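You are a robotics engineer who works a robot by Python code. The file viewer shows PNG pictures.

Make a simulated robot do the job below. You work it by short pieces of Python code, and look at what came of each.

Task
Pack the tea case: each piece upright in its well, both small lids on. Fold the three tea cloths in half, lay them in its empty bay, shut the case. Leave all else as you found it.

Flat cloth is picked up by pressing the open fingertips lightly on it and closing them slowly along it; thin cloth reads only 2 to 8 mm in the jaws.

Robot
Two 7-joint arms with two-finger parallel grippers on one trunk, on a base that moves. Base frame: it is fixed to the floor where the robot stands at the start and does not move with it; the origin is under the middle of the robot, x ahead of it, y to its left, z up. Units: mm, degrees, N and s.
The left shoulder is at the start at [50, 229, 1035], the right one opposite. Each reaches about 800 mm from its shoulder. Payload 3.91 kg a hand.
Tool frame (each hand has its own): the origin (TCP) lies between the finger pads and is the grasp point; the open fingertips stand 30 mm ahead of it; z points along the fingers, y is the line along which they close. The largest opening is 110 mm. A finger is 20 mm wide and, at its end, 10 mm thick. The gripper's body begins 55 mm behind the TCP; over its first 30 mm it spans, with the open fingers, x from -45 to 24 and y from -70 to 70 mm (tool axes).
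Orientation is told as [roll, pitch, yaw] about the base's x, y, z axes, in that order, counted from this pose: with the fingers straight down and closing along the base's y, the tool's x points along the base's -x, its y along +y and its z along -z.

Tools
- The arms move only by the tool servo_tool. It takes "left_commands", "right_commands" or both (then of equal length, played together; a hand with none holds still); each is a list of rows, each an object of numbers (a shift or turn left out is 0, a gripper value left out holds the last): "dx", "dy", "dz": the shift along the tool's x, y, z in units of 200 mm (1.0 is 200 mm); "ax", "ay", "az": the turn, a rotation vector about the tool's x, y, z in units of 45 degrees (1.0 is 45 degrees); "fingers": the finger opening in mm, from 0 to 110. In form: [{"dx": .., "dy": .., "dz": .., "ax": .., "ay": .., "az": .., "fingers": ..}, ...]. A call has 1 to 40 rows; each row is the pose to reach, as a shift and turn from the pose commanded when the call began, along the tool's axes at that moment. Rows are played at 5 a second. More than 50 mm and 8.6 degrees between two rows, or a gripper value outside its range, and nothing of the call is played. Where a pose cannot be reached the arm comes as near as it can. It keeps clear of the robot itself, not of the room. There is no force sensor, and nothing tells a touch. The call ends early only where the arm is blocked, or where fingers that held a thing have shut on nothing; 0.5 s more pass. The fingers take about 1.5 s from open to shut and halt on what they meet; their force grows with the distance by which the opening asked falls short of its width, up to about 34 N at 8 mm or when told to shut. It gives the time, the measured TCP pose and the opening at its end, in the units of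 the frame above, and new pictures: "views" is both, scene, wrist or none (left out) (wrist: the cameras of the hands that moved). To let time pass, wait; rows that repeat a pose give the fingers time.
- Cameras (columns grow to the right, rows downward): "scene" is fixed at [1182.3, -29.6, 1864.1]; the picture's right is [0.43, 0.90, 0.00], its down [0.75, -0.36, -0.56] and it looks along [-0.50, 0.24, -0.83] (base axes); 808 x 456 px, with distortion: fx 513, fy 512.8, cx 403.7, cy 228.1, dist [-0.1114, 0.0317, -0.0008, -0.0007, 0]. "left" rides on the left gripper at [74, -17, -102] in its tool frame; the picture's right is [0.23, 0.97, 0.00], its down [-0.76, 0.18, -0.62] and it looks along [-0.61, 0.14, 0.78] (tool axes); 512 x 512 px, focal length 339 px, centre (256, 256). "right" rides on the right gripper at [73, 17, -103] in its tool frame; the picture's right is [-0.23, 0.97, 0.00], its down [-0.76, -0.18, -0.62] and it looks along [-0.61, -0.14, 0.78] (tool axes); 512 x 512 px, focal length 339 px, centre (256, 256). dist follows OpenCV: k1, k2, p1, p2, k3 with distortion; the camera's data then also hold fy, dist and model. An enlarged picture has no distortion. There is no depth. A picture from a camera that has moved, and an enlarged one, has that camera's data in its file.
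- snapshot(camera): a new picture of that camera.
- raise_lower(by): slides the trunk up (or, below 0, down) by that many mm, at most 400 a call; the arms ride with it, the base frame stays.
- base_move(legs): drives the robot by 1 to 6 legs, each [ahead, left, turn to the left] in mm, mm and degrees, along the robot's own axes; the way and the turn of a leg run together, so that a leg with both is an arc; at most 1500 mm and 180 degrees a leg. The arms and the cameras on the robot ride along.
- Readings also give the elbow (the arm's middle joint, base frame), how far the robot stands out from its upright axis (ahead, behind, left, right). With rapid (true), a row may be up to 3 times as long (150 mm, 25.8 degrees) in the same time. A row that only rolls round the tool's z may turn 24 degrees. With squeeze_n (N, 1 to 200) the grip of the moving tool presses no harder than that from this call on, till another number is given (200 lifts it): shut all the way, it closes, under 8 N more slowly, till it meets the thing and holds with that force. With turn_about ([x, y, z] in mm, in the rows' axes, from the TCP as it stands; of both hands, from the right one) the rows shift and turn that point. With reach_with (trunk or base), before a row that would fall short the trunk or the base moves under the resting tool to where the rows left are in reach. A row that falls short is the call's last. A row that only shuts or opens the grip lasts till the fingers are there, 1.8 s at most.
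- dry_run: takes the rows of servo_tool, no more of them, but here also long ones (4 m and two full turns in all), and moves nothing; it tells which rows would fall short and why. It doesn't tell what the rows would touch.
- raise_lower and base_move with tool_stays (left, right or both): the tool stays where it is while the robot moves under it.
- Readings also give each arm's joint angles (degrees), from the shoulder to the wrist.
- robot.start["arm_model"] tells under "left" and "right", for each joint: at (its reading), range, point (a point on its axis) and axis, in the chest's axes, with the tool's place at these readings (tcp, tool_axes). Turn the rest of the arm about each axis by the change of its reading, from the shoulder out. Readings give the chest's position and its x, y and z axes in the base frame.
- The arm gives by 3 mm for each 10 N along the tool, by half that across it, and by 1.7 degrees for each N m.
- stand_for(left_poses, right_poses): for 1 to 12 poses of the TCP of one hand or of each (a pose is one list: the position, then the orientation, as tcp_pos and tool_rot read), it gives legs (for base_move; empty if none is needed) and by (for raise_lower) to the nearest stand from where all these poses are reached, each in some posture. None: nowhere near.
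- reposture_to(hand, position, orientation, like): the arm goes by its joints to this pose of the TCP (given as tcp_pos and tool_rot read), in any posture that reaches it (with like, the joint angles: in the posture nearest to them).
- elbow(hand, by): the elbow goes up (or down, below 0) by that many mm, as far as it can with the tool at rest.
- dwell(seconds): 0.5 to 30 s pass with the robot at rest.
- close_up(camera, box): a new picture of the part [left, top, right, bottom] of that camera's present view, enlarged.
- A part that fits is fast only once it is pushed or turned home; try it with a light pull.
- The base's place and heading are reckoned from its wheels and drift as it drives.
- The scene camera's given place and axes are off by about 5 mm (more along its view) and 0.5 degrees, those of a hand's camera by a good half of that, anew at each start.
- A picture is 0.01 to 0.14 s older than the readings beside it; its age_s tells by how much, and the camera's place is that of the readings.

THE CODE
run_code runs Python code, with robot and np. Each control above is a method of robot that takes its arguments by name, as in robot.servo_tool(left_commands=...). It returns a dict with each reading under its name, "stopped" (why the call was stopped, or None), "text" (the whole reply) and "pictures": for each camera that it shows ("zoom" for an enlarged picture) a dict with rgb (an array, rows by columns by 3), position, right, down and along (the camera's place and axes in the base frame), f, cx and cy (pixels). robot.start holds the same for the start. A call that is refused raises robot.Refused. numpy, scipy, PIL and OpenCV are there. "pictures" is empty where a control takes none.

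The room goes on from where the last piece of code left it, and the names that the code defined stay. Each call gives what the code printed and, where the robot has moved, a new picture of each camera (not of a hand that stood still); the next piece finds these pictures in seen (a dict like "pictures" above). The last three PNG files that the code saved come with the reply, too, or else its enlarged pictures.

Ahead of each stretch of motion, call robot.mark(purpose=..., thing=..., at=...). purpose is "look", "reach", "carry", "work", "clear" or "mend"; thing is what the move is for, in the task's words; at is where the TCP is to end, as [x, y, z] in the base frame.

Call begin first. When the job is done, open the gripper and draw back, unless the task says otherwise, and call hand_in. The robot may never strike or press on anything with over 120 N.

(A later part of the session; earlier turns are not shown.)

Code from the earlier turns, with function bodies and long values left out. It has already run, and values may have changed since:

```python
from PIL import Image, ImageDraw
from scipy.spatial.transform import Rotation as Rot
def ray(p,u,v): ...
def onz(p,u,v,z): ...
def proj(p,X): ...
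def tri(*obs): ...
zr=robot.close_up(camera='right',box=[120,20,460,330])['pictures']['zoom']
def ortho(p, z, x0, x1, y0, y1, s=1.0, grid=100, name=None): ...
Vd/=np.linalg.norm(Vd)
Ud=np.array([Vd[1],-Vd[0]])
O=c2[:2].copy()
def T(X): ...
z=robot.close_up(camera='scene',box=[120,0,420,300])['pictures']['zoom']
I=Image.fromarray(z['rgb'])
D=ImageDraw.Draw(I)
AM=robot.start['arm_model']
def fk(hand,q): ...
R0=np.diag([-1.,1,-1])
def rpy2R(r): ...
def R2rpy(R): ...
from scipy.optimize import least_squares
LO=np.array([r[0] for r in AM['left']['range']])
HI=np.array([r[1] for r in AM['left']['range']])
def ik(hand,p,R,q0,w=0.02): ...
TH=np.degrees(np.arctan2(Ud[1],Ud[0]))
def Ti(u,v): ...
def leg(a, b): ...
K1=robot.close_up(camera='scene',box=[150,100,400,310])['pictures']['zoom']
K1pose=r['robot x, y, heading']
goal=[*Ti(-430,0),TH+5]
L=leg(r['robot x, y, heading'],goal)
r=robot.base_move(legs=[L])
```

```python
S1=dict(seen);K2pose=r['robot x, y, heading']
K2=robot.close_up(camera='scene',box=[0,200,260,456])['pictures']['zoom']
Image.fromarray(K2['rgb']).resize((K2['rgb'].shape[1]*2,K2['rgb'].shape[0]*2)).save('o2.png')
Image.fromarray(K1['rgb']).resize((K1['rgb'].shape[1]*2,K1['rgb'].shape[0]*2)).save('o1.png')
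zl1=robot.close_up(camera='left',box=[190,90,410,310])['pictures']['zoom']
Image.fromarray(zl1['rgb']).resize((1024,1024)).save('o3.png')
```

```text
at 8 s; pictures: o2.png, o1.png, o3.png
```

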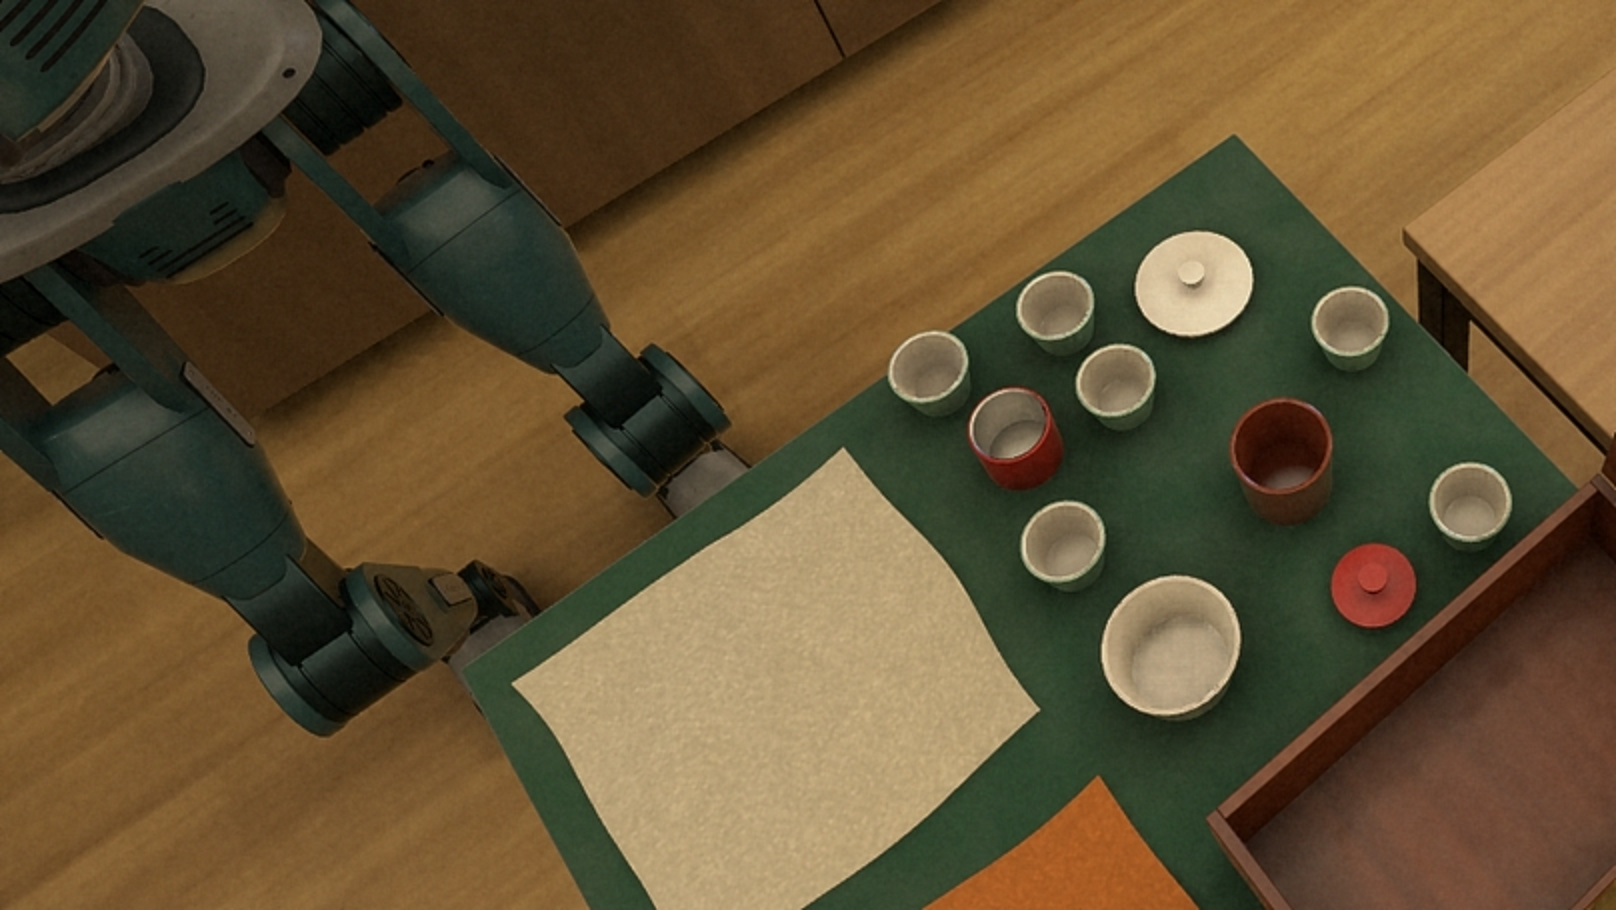

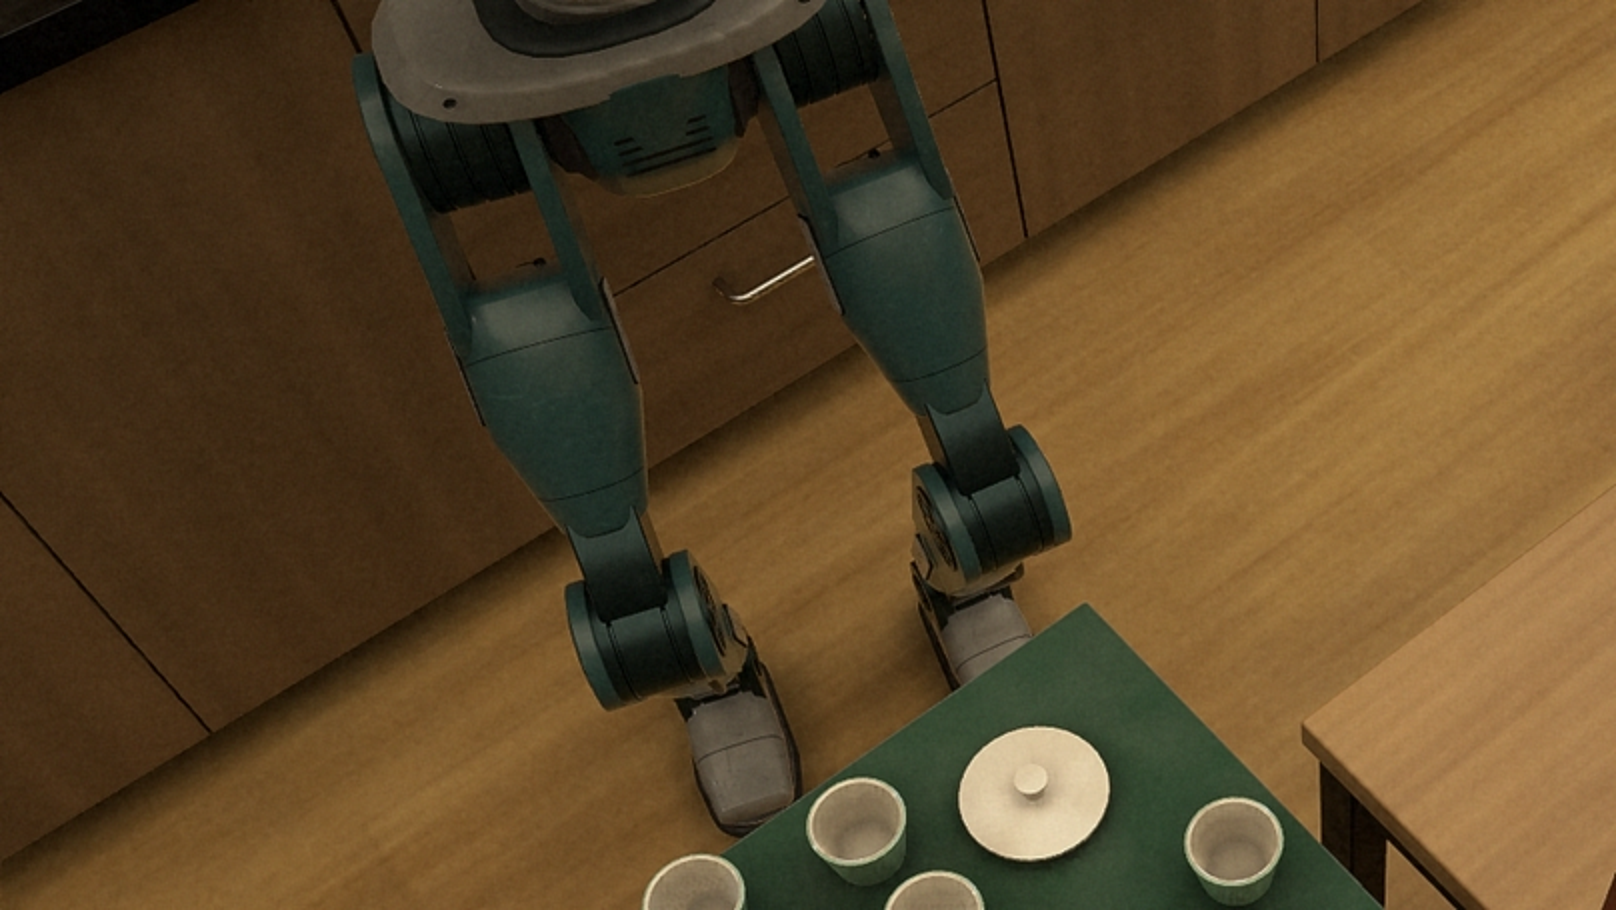

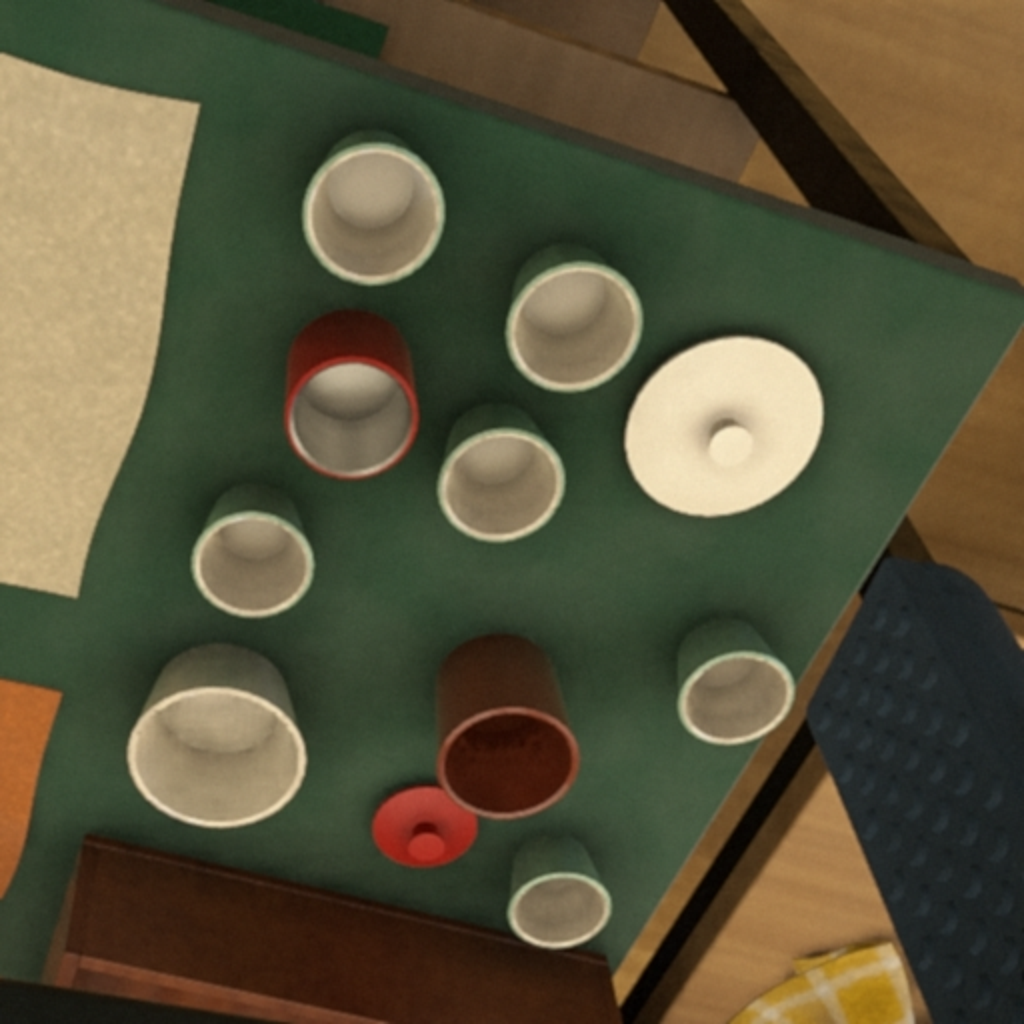

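```python
def inrobot(p,pose):
    th=np.radians(pose[2]);R=np.array([[np.cos(th),np.sin(th),0],[-np.sin(th),np.cos(th),0],[0,0,1]])
    q=dict(p);q['position']=R@(np.array(p['position'])-np.array([pose[0],pose[1],0]))
    for k in('right','down','along'):q[k]=R@np.array(p[k])
    return q
A=inrobot(K1,K1pose);B=inrobot(K2,K2pose)
print('R knee inner face',tri((A,709/2,604/2),(B,404/2,609/2)))
print('R knee mid',tri((A,645/2,635/2),(B,335/2,660/2)))
print('L knee mid',tri((A,1000/2,505/2),(B,650/2,430/2)))
print('pelvis hole L',tri((A,804/2,0),(B,289/2,73/2)))
print('screw R',tri((A,540/2,262/2),(B,110/2,370/2)))
print('screw L',tri((A,874/2,153/2),(B,428/2,163/2)))
for zz in (420,450,480): print('front',zz,onz(A,650/2,697/2,zz),onz(B,360/2,715/2,zz), 'outer',onz(A,612/2,710/2,zz))
print('toe',onz(A,750/2,835/2,10))
```

```text
R knee inner face (array([156.9, -99.1, 476.9]), [2.4, 2.4])
R knee mid (array([ 176. , -149.9,  500.9]), [6.5, 6.5])
L knee mid (array([198.4, 127.9, 524.7]), [3.7, 3.7])
pelvis hole L (array([ -2.6, 112.3, 869. ]), [4.2, 4.2])
screw R (array([ -24. , -117.8,  695.9]), [5.1, 5.1])
screw L (array([-33.9, 135.7, 684.8]), [3.8, 3.8])
front 420 [ 181.6 -165.9  420. ] [ 172.8 -179.7  420. ] outer [ 180.4 -195.4  420. ]
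front 450 [ 202.4 -163.1  450. ] [ 191.6 -172.1  450. ] outer [ 201.2 -191.9  450. ]
front 480 [ 223.1 -160.2  480. ] [ 210.3 -164.5  480. ] outer [ 221.9 -188.5  480. ]
toe [  88.6 -158.9   10. ]
at 8 s; pictures: none, as the robot has not moved
```

```python
p0=r['robot x, y, heading'];g1=[*Ti(-265,-295),TH+5];g2=[*Ti(445,-238),TH+10]
legs=[leg(p0,g1),leg(g1,g2)];print(legs,g2)
robot.mark(purpose='reach',thing='tea pieces',at=[1380,-180,1320])
r=robot.base_move(legs=legs);print(r['text'])
print(T(r['robot x, y, heading'][:2]))
```

```text
[[136.9542976558789, -298.60331200980926, -0.3259846861148432], [711.591618041571, -36.1727162431589, 5.0]] [np.float64(1147.2118958192798), np.float64(-572.0603450396563), np.float64(25.674015313885157)]
clock: 18.0
left_tcp_pos: [1127.4, -293.8, 1321.0]
left_tool_rot: [0.2, -0.4, 23.9]
left_gripper_width: 110.0
left_joint angles: [-19.4, 142.7, 52.8, 82.7, 138.9, -110.1, 36.3]
left_elbow: [854.0, -248.0, 1392.1]
right_tcp_pos: [1285.8, -591.5, 1354.7]
right_tool_rot: [0.1, -0.1, 23.9]
right_gripper_width: 110.0
right_joint angles: [158.0, 6.3, -132.7, 60.4, -21.1, 107.3, -142.9]
right_elbow: [1143.0, -834.0, 1437.0]
trunk travel left (down, up): [-375.0, 128.0]
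robot x, y, heading: [882.4, -674.6, 23.1]
stands out: [460.0, 300.0, 480.0, 320.0]
chest position: [880.6, -677.0, 1155.1]
chest axes: [[0.9172, 0.3983, 0.0], [-0.3983, 0.9172, 0.0], [0.0, 0.0, 1.0]]
stopped in leg 2: the robot was blocked (the scanner: something stands in the base's way); the commanded pose is now the measured one
[ 162.3 -265.2]
at 18 s; pictures: scene, right, left
```

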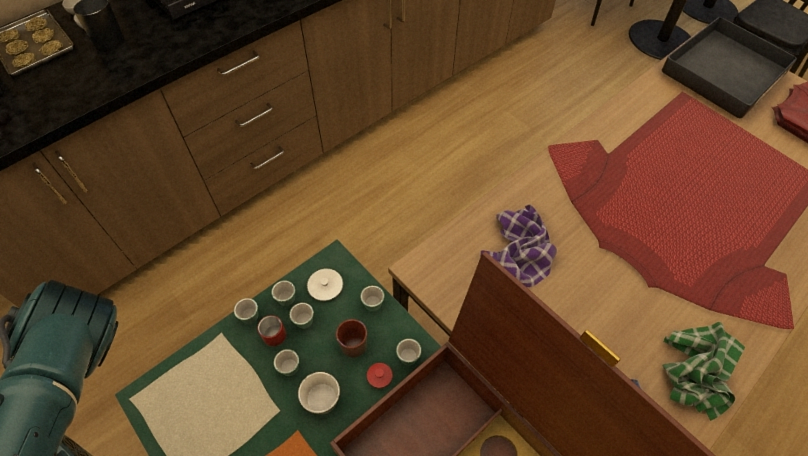

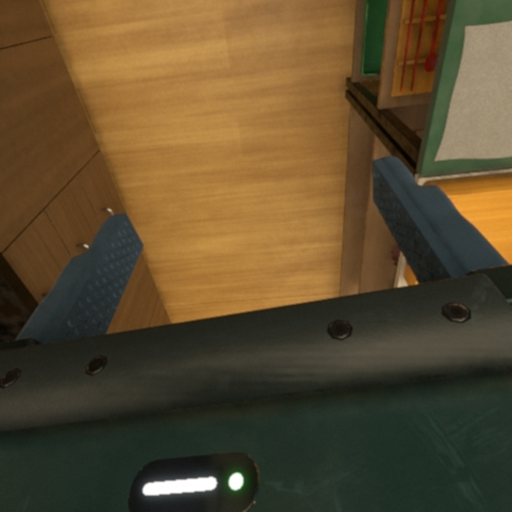

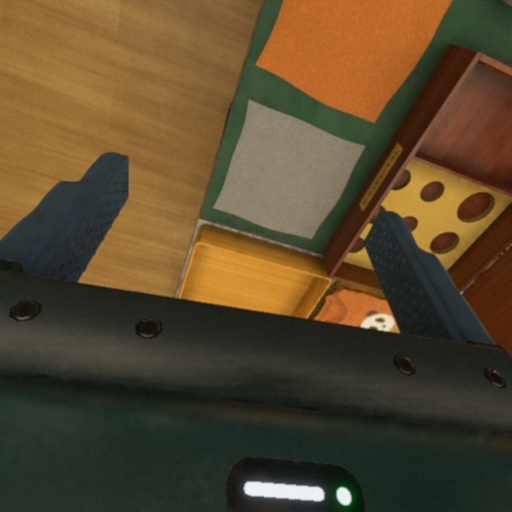

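```python
S2=dict(seen)
def toT(p):
    R=np.array([[Ud[0],Ud[1],0],[Vd[0],Vd[1],0],[0,0,1]])
    q=dict(p);q['position']=R@(np.array(p['position'])-np.array([O[0],O[1],0]))
    for k in('right','down','along'):q[k]=R@np.array(p[k])
    return q
zl2=robot.close_up(camera='left',box=[180,0,512,332])['pictures']['zoom']
zr2=robot.close_up(camera='right',box=[300,0,512,212])['pictures']['zoom']
Image.fromarray(zl2['rgb']).resize((1024,1024)).save('o1.png')
Image.fromarray(zr2['rgb']).resize((1024,1024)).save('o2.png')
ortho(toT(S2['left']),792,300,1100,-150,700,1.1,name='o3.png')
print('far corner',tri((toT(S2['left']),200,218),(toT(S2['right']),420,176)))
print('grey corner',tri((toT(S2['left']),213,208),(toT(S2['right']),435,161)))
print('grey corner',tri((toT(S2['left']),248,99),(toT(S2['right']),466,26)))
print('leg foot',onz(toT(S2['right']),347,90,0))
print('c2 from S1 left',onz(toT(S1['left']),84,42,792),onz(toT(S1['left']),411,154,792),onz(toT(S1['right']),297,55,792))
```

```text
far corner (array([849.3,  39.6, 783.8]), [4.5, 4.5])
grey corner (array([812.6,  59.2, 790.1]), [2.6, 2.6])
grey corner (array([579.8,  52.9, 790.6]), [2.3, 2.3])
leg foot [848.8  47.9   0. ]
c2 from S1 left [  8.4  18.8 792. ] [ -1.2 618.6 792. ] [  6.5  12.9 792. ]
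at 18 s; pictures: o1.png, o2.png, o3.png
```

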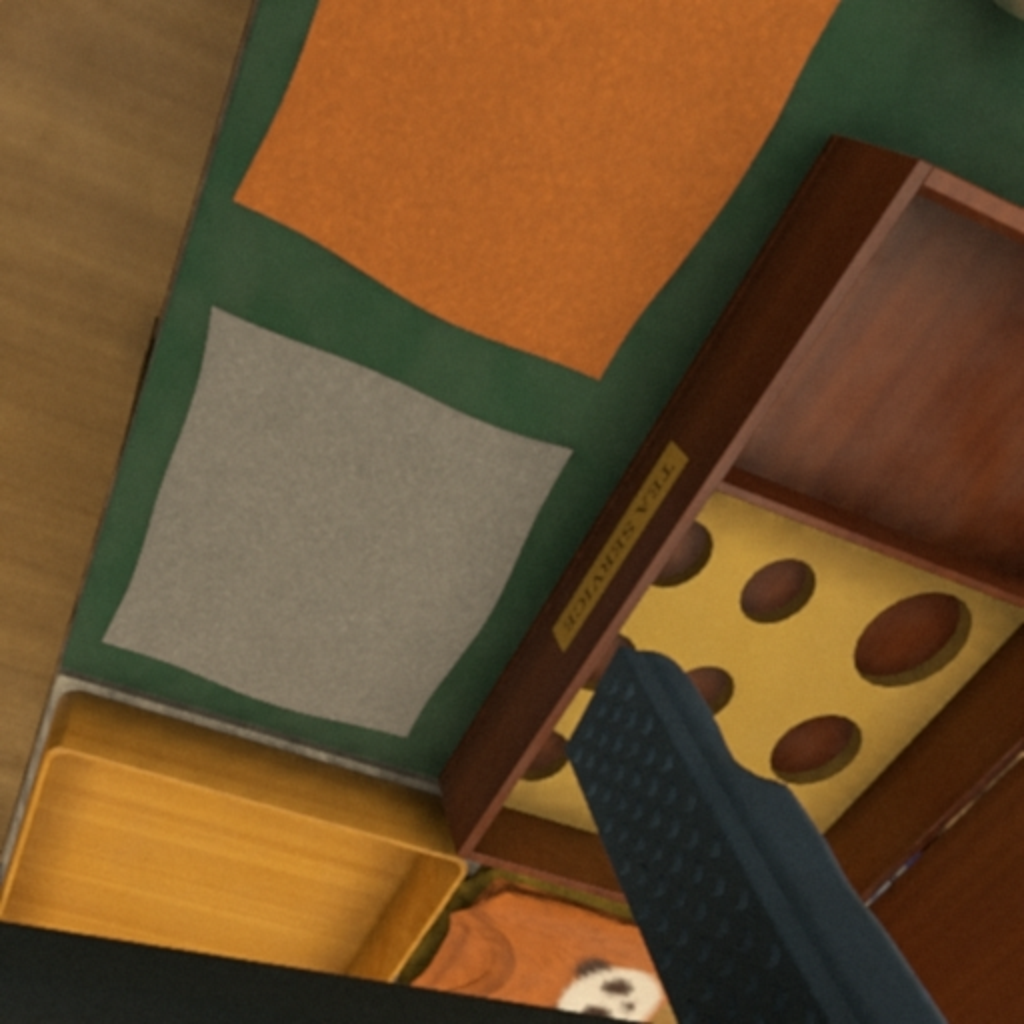

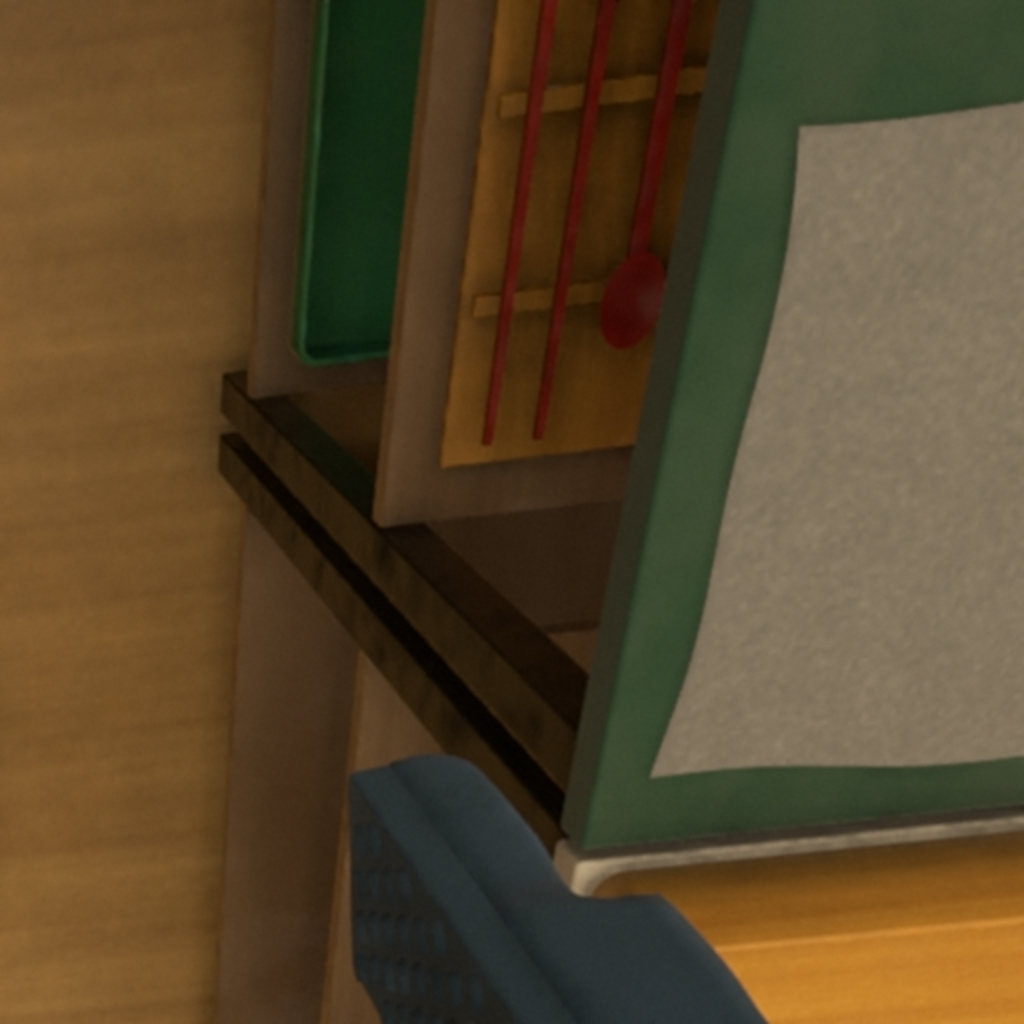

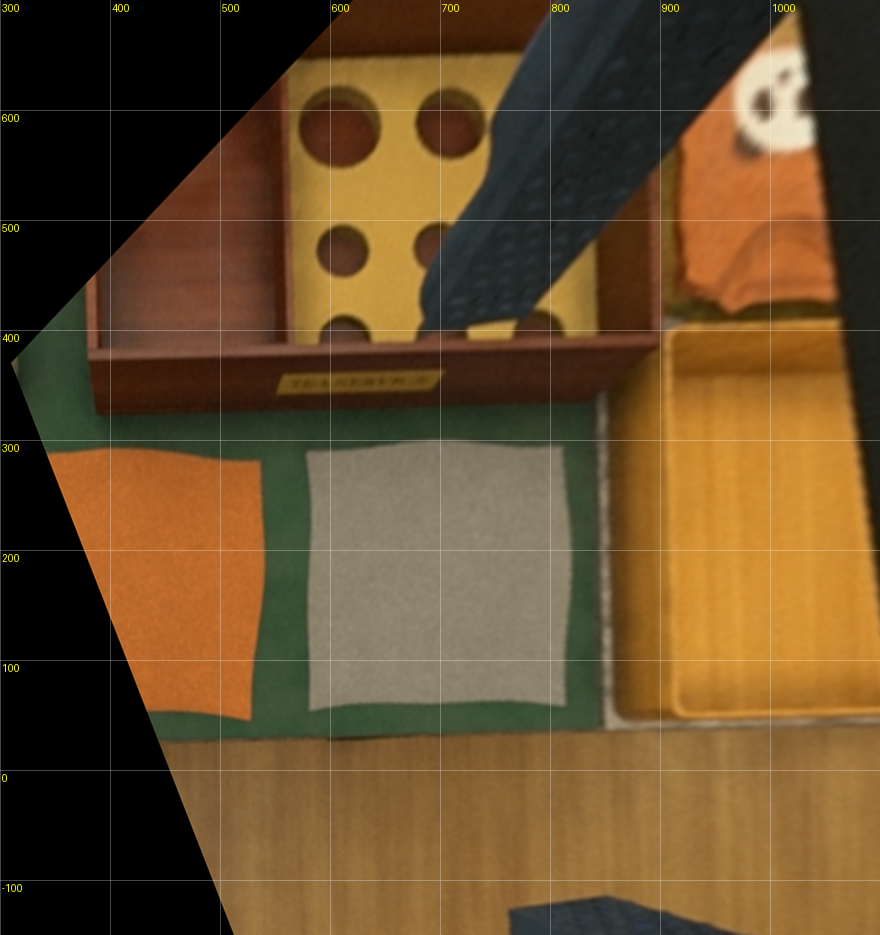

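```python
O0,Ud0,Vd0,TH0=O.copy(),Ud.copy(),Vd.copy(),TH
def reframe(du,dv,dth):
    global O,Ud,Vd,TH
    O=O+du*Ud+dv*Vd;TH=TH+dth;a=np.radians(TH);Ud=np.array([np.cos(a),np.sin(a)]);Vd=np.array([-np.sin(a),np.cos(a)])
reframe(6.9,14.9,1.5)
print(T(r['robot x, y, heading'][:2]),r['robot x, y, heading'][2]-TH)
for zz in (815,825):
  print(zz,[onz(toT(zl2),u/2,v/2,zz) for u,v in [(912,639),(816,748),(778,590)]])
for pt in [(450,560,850),(450,620,850),(450,660,850)]:
    s=robot.stand_for(left_poses=[[*Ti(*pt[:2]),pt[2],0,0,TH+90]]);print(pt,s['text'])
    if s.get('legs'):
        p=np.array(r['robot x, y, heading'],float)
        for l in s['legs']:
            a=np.radians(p[2]);p[:2]+=np.array([np.cos(a)*l[0]-np.sin(a)*l[1],np.sin(a)*l[0]+np.cos(a)*l[1]]);p[2]+=l[2]
        print(T(p[:2]),p[2]-TH)
```

```text
[ 148.  -284.1] 5.925984686114845
815 [array([608.9, 533.5, 815. ]), array([705.7, 533.7, 815. ]), array([608.9, 425. , 815. ])]
825 [array([605.9, 524.4, 825. ]), array([701. , 524.6, 825. ]), array([605.8, 417.7, 825. ])]
(450, 560, 850) legs: None
by: None
(450, 620, 850) legs: None
by: None
(450, 660, 850) legs: [[-150.0, 1200.0, 0.0], [0.0, 0.0, -60.0]]
by: -100.0
[-125.  894.] -54.074015313885155
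at 18 s; pictures: scene
```

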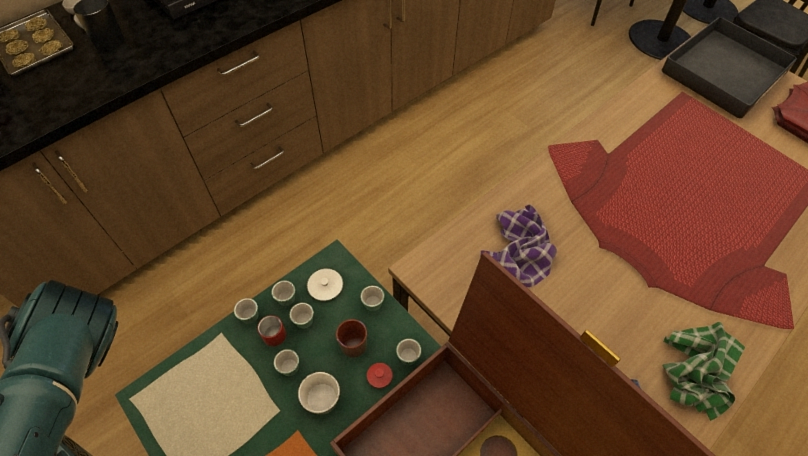

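```python
def TR(yaw,tilt=0,az=None):
    # tool rotation in the table frame. yaw: where the camera looks (tool -x), az: direction the fingers lean to
    if az is None: az=yaw
    R=Rot.from_euler('z',yaw,degrees=True).as_matrix()@R0
    a=np.radians(az);ax=np.array([np.sin(a),-np.cos(a),0])
    return Rot.from_rotvec(ax*np.radians(tilt)).as_matrix()@R
def RT(): return Rot.from_euler('z',TH,degrees=True).as_matrix()
def toB(p,R): return np.array([*Ti(p[0],p[1]),p[2]]),RT()@R
print(TR(90,20)[:,2]*100)
def askstand(L=None,Rr=None):
    kw={}
    if L: kw['left_poses']=[[*map(float,toB(p,R)[0]),*map(float,R2rpy(toB(p,R)[1]))] for p,R in L]
    if Rr: kw['right_poses']=[[*map(float,toB(p,R)[0]),*map(float,R2rpy(toB(p,R)[1]))] for p,R in Rr]
    s=robot.stand_for(**kw)
    if s.get('legs') is None: return None
    p=np.array(r['robot x, y, heading'],float)
    for l in s['legs']:
        a=np.radians(p[2]);p[:2]+=np.array([np.cos(a)*l[0]-np.sin(a)*l[1],np.sin(a)*l[0]+np.cos(a)*l[1]]);p[2]+=l[2]
    return T(p[:2]),round(p[2]-TH,1),s['by']
for v in (440,470,500,520,540):
    print(v,askstand([((600,v,850),TR(90))]), askstand(None,[((600,v,850),TR(90))]))
for v in (300,350,380,410,440):
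    print('both',v,askstand([((300,v,850),TR(90))],[((700,v,850),TR(90))]))
```

```text
[  0.   34.2 -94. ]
440 (array([ 603.4, -312.2]), np.float64(5.9), -100.0) None
470 (array([ 603.4, -312.2]), np.float64(5.9), -100.0) None
500 (array([ 603.4, -312.2]), np.float64(5.9), -100.0) (array([1150.9,  951.1]), np.float64(-54.1), 0.0)
520 None (array([1076.3,  943.3]), np.float64(-24.1), -300.0)
540 None (array([1076.3,  943.3]), np.float64(-24.1), -300.0)
both 300 None
both 350 None
both 380 None
both 410 None
both 440 None
at 18 s; pictures: scene
```

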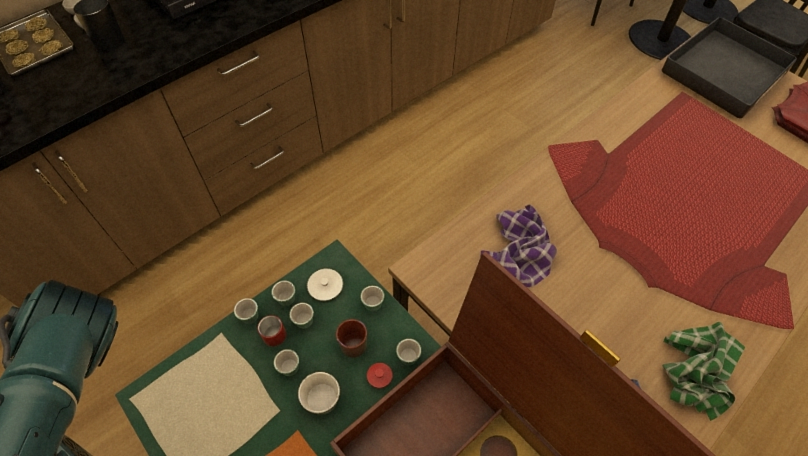

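```python
def chestT(uc,vc,h,zc):
    Rc=Rot.from_euler('z',h,degrees=True).as_matrix();return np.array([uc,vc,zc]),Rc
def ikT(hand,st,p,R,q0,w=0.02):
    c,Rc=st
    q,e1,e2=ik(hand,Rc.T@(np.array(p,float)-c),Rc.T@R,np.array(q0,float),w)
    el=Rc@fk(hand,q)[2][3]+c
    return q,round(e1,1),round(e2,1),el
pts=dict(a=(35,327),b=(53,415),c=(125,414),d=(193,328),e=(195,558),f=(342,537),bowl=(294,340),wl=(84,504),W1=(609,533),w4=(609,430),w6=(787,430),w7=(609,345),w9=(787,345))
for st in [chestT(330,-262,0,1155),chestT(354,-288,6,1155)]:
    sh=st[0]+st[1]@np.array([50,229,0]);print('shoulder',sh)
    for n,(u,v) in pts.items():
        az=np.degrees(np.arctan2(v-sh[1],u-sh[0]))
        for tilt in (0,10,15,20,25):
            q,e1,e2,el=ikT('left',st,(u,v,850),TR(az,tilt),[0,55,0,40,0,-80,0])
            if e1<.5 and q[3]>25:break
        print(n,round(az),tilt,q,e1,e2,el)
```

```text
shoulder [ 380.  -33. 1155.]
a 134 0 [ -51.1   13.   114.9   73.9   42.1 -105.5   24.9] 0.0 0.0 [142.8  54.1 974.3]
b 126 0 [-57.6  28.8 108.7  51.7  46.2 -96.5  19.1] 0.0 0.0 [ 154.8  132.8 1019.8]
c 120 0 [ -42.9   28.4  111.9   68.3   31.7 -107.4   17.9] 0.0 0.0 [195.1 130.9 966.8]
d 117 0 [ -39.6   11.8  102.8  100.1   40.3 -115.    31.6] 0.0 0.0 [185.7  49.5 927.1]
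e 107 10 [-48.6  54.2  99.9  31.5  38.5 -80.9  10.6] 0.0 0.0 [ 253.7  230.  1048.3]
f 94 0 [-19.9  57.   89.1  42.7  21.  -98.9   7.8] 0.0 0.0 [ 328.5  237.9 1012. ]
bowl 103 0 [ -38.1   17.2   89.4  105.9   43.1 -115.    35.3] 0.0 0.0 [201.   77.6 926.5]
wl 119 10 [-59.3  41.9 103.3  36.4  46.9 -80.8  14.4] 0.0 0.0 [ 190.5  188.6 1047.8]
W1 68 10 [ 21.1  60.2  32.9  38.2  27.4 -85.6   9.5] 0.0 0.0 [ 447.9  241.3 1026. ]
w4 64 0 [   9.1   47.6   44.1   67.6   25.9 -108.7   14.6] 0.0 0.0 [425.6 205.2 960.9]
w6 49 10 [ 48.5  46.5  12.   33.9  17.4 -85.    5.5] 0.0 0.0 [ 550.5  194.8 1030.3]
w7 59 0 [  -2.6   40.7   43.1   90.9   34.  -115.    24.7] 0.0 0.0 [384.3 179.3 928.3]
w9 43 0 [  40.3   41.2   12.6   51.3   21.  -102.7    9.3] 0.0 0.0 [543.9 174.6 992.1]
shoulder [ 379.8  -55.  1155. ]
a 132 0 [ -48.6   22.5  113.1   68.3   37.8 -105.3   21. ] 0.0 0.0 [152.1  57.6 976.1]
b 125 0 [-56.5  39.8 106.   42.   44.9 -93.7  15.2] 0.0 0.0 [ 167.2  136.9 1034.7]
c 119 0 [ -39.3   37.4  108.2   61.    28.2 -105.4   14.4] 0.0 0.0 [205.8 131.2 977.4]
d 116 0 [ -36.6   19.7   98.7   95.1   37.2 -115.    28. ] 0.0 0.0 [195.4  49.1 927.7]
e 107 15 [-39.9  61.5  93.   26.   35.  -74.    8.4] 0.0 0.0 [ 266.4  216.5 1055.5]
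f 94 10 [-11.   55.3  78.8  48.6  19.  -91.4   8.4] 0.0 0.0 [325.4 206.7 996.7]
bowl 102 0 [ -34.2   24.2   84.9  100.7   40.6 -115.    31.9] 0.0 0.0 [212.5  73.6 927. ]
wl 118 15 [-53.5  49.3 100.9  33.4  41.5 -75.6  12.5] 0.0 0.0 [ 202.1  175.6 1046.6]
W1 69 15 [ 32.6  57.7  23.2  34.5  24.3 -79.1   8. ] 0.0 0.0 [ 452.5  220.3 1031. ]
w4 65 0 [  18.5   50.    32.2   59.9   27.5 -105.1   13.9] 0.0 0.0 [430.4 195.9 979. ]
w6 50 15 [ 52.   42.3   9.3  32.7  15.2 -79.3   4.8] 0.0 0.0 [ 547.7  174.9 1030.7]
w7 60 0 [   7.1   40.    37.1   85.5   28.7 -115.    19.9] 0.0 0.0 [402.1 157.1 929.2]
w9 44 0 [ 48.8  37.6   8.4  43.   16.9 -99.5   6.4] 0.0 0.0 [ 555.4  155.7 1009.2]
at 18 s; pictures: none, as the robot has not moved
```

```python
p0=r['robot x, y, heading'];g=[*Ti(346,-288),TH+4]
robot.mark(purpose='reach',thing='tea pieces',at=[1310,-250,1320])
r=robot.base_move(legs=[leg(p0,g)]);print(r['text'])
print(T(r['robot x, y, heading'][:2]),r['robot x, y, heading'][2]-TH)
```

```text
clock: 20.0
left_tcp_pos: [1334.5, -243.6, 1320.8]
left_tool_rot: [0.2, -0.4, 22.0]
left_gripper_width: 110.0
left_joint angles: [-19.4, 142.7, 52.8, 82.7, 138.9, -110.1, 36.3]
left_elbow: [1063.0, -188.9, 1391.8]
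right_tcp_pos: [1483.5, -545.8, 1354.5]
right_tool_rot: [0.1, 0.0, 22.1]
right_gripper_width: 110.0
right_joint angles: [158.0, 6.3, -132.7, 60.4, -21.1, 107.3, -142.9]
right_elbow: [1332.9, -783.9, 1437.0]
trunk travel left (down, up): [-375.0, 128.0]
robot x, y, heading: [1072.9, -618.9, 21.6]
stands out: [460.0, 300.0, 480.0, 320.0]
chest position: [1075.9, -618.6, 1154.8]
chest axes: [[0.9295, 0.3688, -0.0005], [-0.3688, 0.9295, 0.0], [0.0004, 0.0002, 1.0]]
[ 346.5 -287.1] 4.425984686114845
at 20 s; pictures: scene, right, left
```

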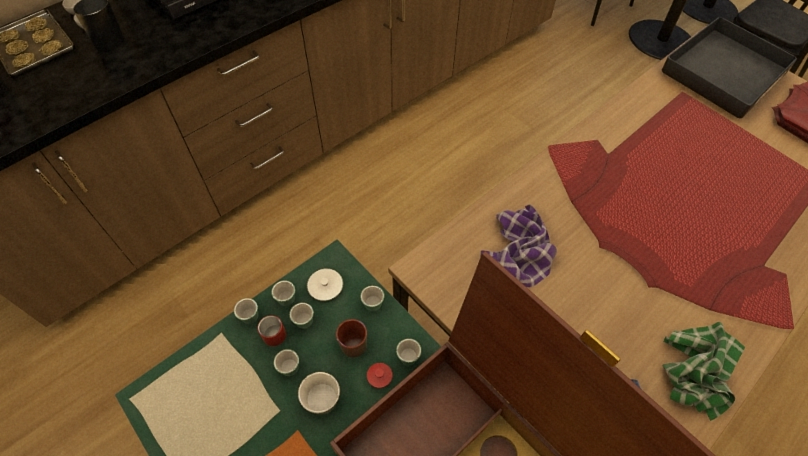

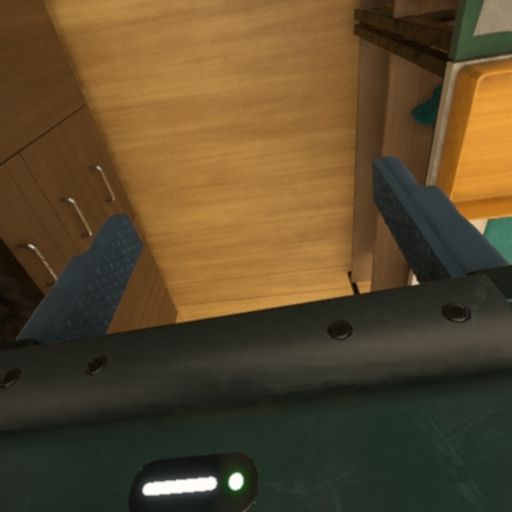

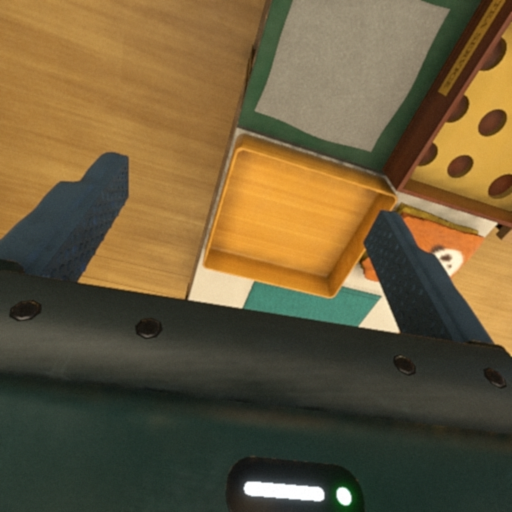

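```python
S3=dict(seen)
def poseT(rr,hand='left'):
    return T(rr[hand+'_tcp_pos']),RT().T@rpy2R(rr[hand+'_tool_rot'])
def standT(rr):
    return T(rr['chest position']),RT().T@np.array(rr['chest axes']).T
CAM={}
for h in('left','right'):
    p,R=poseT(r,h);c=toT(S3[h])
    CAM[h]=(R.T@(c['position']-p),R.T@np.stack([c['right'],c['down'],c['along']],1))
    print(CAM[h][0],np.round(CAM[h][1].T*1000))
def camat(p,R,hand='left'):
    t,M=CAM[hand];A=R@M
    return dict(position=np.array(p)+R@t,right=A[:,0],down=A[:,1],along=A[:,2],f=338.6,cx=256.,cy=256.)
W=np.array([(u,v,816) for v in(533,430,345) for u in(609,700,787)],float)
st=standT(r)
pl,Rl=np.array([672,365,1075.]),TR(75,0)
print(proj(camat(pl,Rl),W).round())
print(proj(camat(pl,Rl),[(565,300,875),(840,300,875),(840,598,875),(565,598,875)]).round())
for q0 in ([20,45,40,60,20,-100,10],[60,45,0,60,0,-90,0],[110,45,-60,60,-30,-90,0],[140,45,-100,60,-30,-90,0]):
    q,e1,e2,el=ikT('left',st,pl,Rl,q0);print(q,e1,e2,el)
    qs=np.array(r['left_joint angles'])
    print([ (st[1]@fk('left',qs+(q-qs)*s)[0]+st[0]).round() for s in np.linspace(0,1,7)])
```

```text
[  73.8  -16.7 -102.1] [[ 227.  974.   -0.]
 [-762.  178. -623.]
 [-607.  142.  782.]]
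[  73.8   17.4 -102.4] [[-227.  974.   -0.]
 [-762. -178. -623.]
 [-607. -141.  782.]]
[[309. 228.]
 [238. 230.]
 [171. 232.]
 [315. 149.]
 [232. 152.]
 [153. 154.]
 [322.  60.]
 [225.  63.]
 [133.  67.]]
[[403.  -1.]
 [ 21.  15.]
 [130. 301.]
 [346. 296.]]
[  65.1   80.5  -36.9   70.    75.4 -115.    54.8] 0.1 0.0 [ 421.4  252.3 1142.7]
[array([ 708.,   -6., 1321.]), array([ 681.,  125., 1339.]), array([ 636.,  239., 1318.]), array([ 601.,  321., 1259.]), array([ 595.,  366., 1183.]), array([ 621.,  377., 1115.]), array([ 672.,  365., 1075.])]
[  65.1   80.5  -37.    69.9   75.4 -115.    54.8] 0.0 0.0 [ 421.4  252.3 1142.8]
[array([ 708.,   -6., 1321.]), array([ 681.,  125., 1339.]), array([ 636.,  239., 1318.]), array([ 601.,  321., 1259.]), array([ 595.,  366., 1183.]), array([ 621.,  377., 1115.]), array([ 672.,  365., 1075.])]
[  84.2   82.9  -61.1   69.9   81.  -111.4   55.7] 0.0 0.0 [ 413.8  253.4 1158.7]
[array([ 708.,   -6., 1321.]), array([ 673.,  134., 1342.]), array([ 618.,  253., 1316.]), array([ 581.,  333., 1247.]), array([ 581.,  372., 1165.]), array([ 617.,  377., 1100.]), array([ 672.,  365., 1075.])]
[ 119.8   83.5 -102.7   69.9   87.2 -107.1   56.1] 0.0 0.0 [ 406.8  253.2 1178. ]
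[array([ 708.,   -6., 1321.]), array([ 655.,  153., 1347.]), array([ 583.,  281., 1305.]), array([ 548.,  354., 1211.]), array([ 569.,  374., 1118.]), array([ 623.,  367., 1068.]), array([ 672.,  365., 1075.])]
at 20 s; pictures: none, as the robot has not moved
```

```python
for pl,Rl in [(np.array([668,355,1045.]),TR(72,6)),(np.array([665,345,1030.]),TR(72,8))]:
  print(proj(camat(pl,Rl),W).round().tolist())
  for q0 in ([20,45,40,60,20,-100,10],[60,45,0,60,0,-90,0]):
    q,e1,e2,el=ikT('left',st,pl,Rl,q0);print(q,e1,e2,el)
    qs=np.array(r['left_joint angles'])
    print([ (st[1]@fk('left',qs+(q-qs)*s)[0]+st[0]).round() for s in np.linspace(0,1,7)])
```

```text
[[321.0, 223.0], [246.0, 227.0], [177.0, 230.0], [326.0, 142.0], [236.0, 149.0], [153.0, 154.0], [332.0, 45.0], [223.0, 55.0], [124.0, 64.0]]
[  26.5   75.9    4.5   81.6   65.1 -115.    54.5] 0.0 0.0 [ 408.8  248.5 1097.2]
[array([ 708.,   -6., 1321.]), array([ 697.,  106., 1323.]), array([ 674.,  205., 1299.]), array([ 650.,  284., 1250.]), array([ 637.,  335., 1184.]), array([ 642.,  359., 1111.]), array([ 668.,  355., 1045.])]
[  26.5   75.9    4.5   81.5   65.1 -115.    54.5] 0.0 0.0 [ 408.8  248.5 1097.2]
[array([ 708.,   -6., 1321.]), array([ 697.,  106., 1323.]), array([ 673.,  205., 1299.]), array([ 650.,  284., 1250.]), array([ 637.,  335., 1184.]), array([ 642.,  359., 1111.]), array([ 668.,  355., 1045.])]
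[[321.0, 230.0], [246.0, 233.0], [176.0, 236.0], [327.0, 151.0], [235.0, 157.0], [150.0, 162.0], [334.0, 54.0], [221.0, 64.0], [119.0, 72.0]]
[  16.9   72.9   14.    87.1   61.8 -115.    56.2] 0.0 0.0 [ 401.8  244.7 1077.7]
[array([ 708.,   -6., 1321.]), array([ 700.,  102., 1316.]), array([ 681.,  197., 1288.]), array([ 660.,  273., 1238.]), array([ 647.,  324., 1172.]), array([ 648.,  348., 1099.]), array([ 665.,  345., 1030.])]
[  16.9   72.9   14.    87.1   61.8 -115.    56.2] 0.0 0.0 [ 401.9  244.7 1077.7]
[array([ 708.,   -6., 1321.]), array([ 700.,  102., 1316.]), array([ 681.,  197., 1288.]), array([ 660.,  273., 1238.]), array([ 647.,  324., 1172.]), array([ 648.,  348., 1099.]), array([ 665.,  345., 1030.])]
at 20 s; pictures: none, as the robot has not moved
```

```python
pl,Rl=np.array([662,345,1030.]),TR(73,12)
q,e1,e2,el=ikT('left',st,pl,Rl,[15,65,14,80,55,-108,50]);print(q,e1,e2,el)
print(proj(camat(pl,Rl),W).round().tolist())
pb,Rb=toB(pl,Rl)
robot.mark(purpose='look',thing='wells of the tea case',at=[float(x) for x in pb])
r=robot.reposture_to(hand='left',position=[float(x) for x in pb],orientation=[float(x) for x in R2rpy(Rb)],like=[float(x) for x in q]);print(r['text'])
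LOG=[]
def grab(name,box=None,cam='left'):
    p=robot.snapshot(camera=cam)['pictures'][cam] if box is None else robot.close_up(camera=cam,box=[int(b) for b in box])['pictures']['zoom']
    return toT(p)
def show(p,fn='o1.png',s=2):
    Image.fromarray(p['rgb']).resize((int(p['rgb'].shape[1]*s),int(p['rgb'].shape[0]*s)),Image.BICUBIC).save(fn)
VA=grab('A');VAz=grab('A',[70,10,390,330]);rA=r
show(VAz)
ortho(VA,816,500,900,250,650,2.5,grid=50,name='o2.png')
```

```text
[  12.6   71.2   19.2   91.1   57.4 -115.    57.1] 0.0 0.0 [ 397.3  242.2 1067.3]
[[320.0, 215.0], [244.0, 217.0], [174.0, 218.0], [327.0, 136.0], [233.0, 140.0], [147.0, 143.0], [337.0, 35.0], [220.0, 43.0], [114.0, 49.0]]
clock: 22.6
left_tcp_pos: [1188.4, 78.0, 1029.8]
left_tool_rot: [0.0, -12.0, 90.2]
left_gripper_width: 110.0
left_joint angles: [4.9, 77.4, 19.8, 91.0, 65.1, -108.9, 60.7]
left_elbow: [948.1, -96.1, 1096.0]
right_tcp_pos: [1483.6, -545.9, 1354.6]
right_tool_rot: [0.1, 0.0, 22.1]
right_gripper_width: 110.0
right_joint angles: [158.0, 6.3, -132.7, 60.6, -21.1, 107.2, -142.9]
right_elbow: [1333.8, -784.0, 1438.0]
trunk travel left (down, up): [-375.0, 128.0]
robot x, y, heading: [1073.4, -618.7, 21.6]
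stands out: [460.0, 300.0, 650.0, 320.0]
chest position: [1076.0, -618.4, 1155.4]
chest axes: [[0.9295, 0.3687, 0.0], [-0.3687, 0.9295, 0.0], [0.0001, 0.0, 1.0]]
at 23 s; pictures: scene, left, o1.png, o2.png
```

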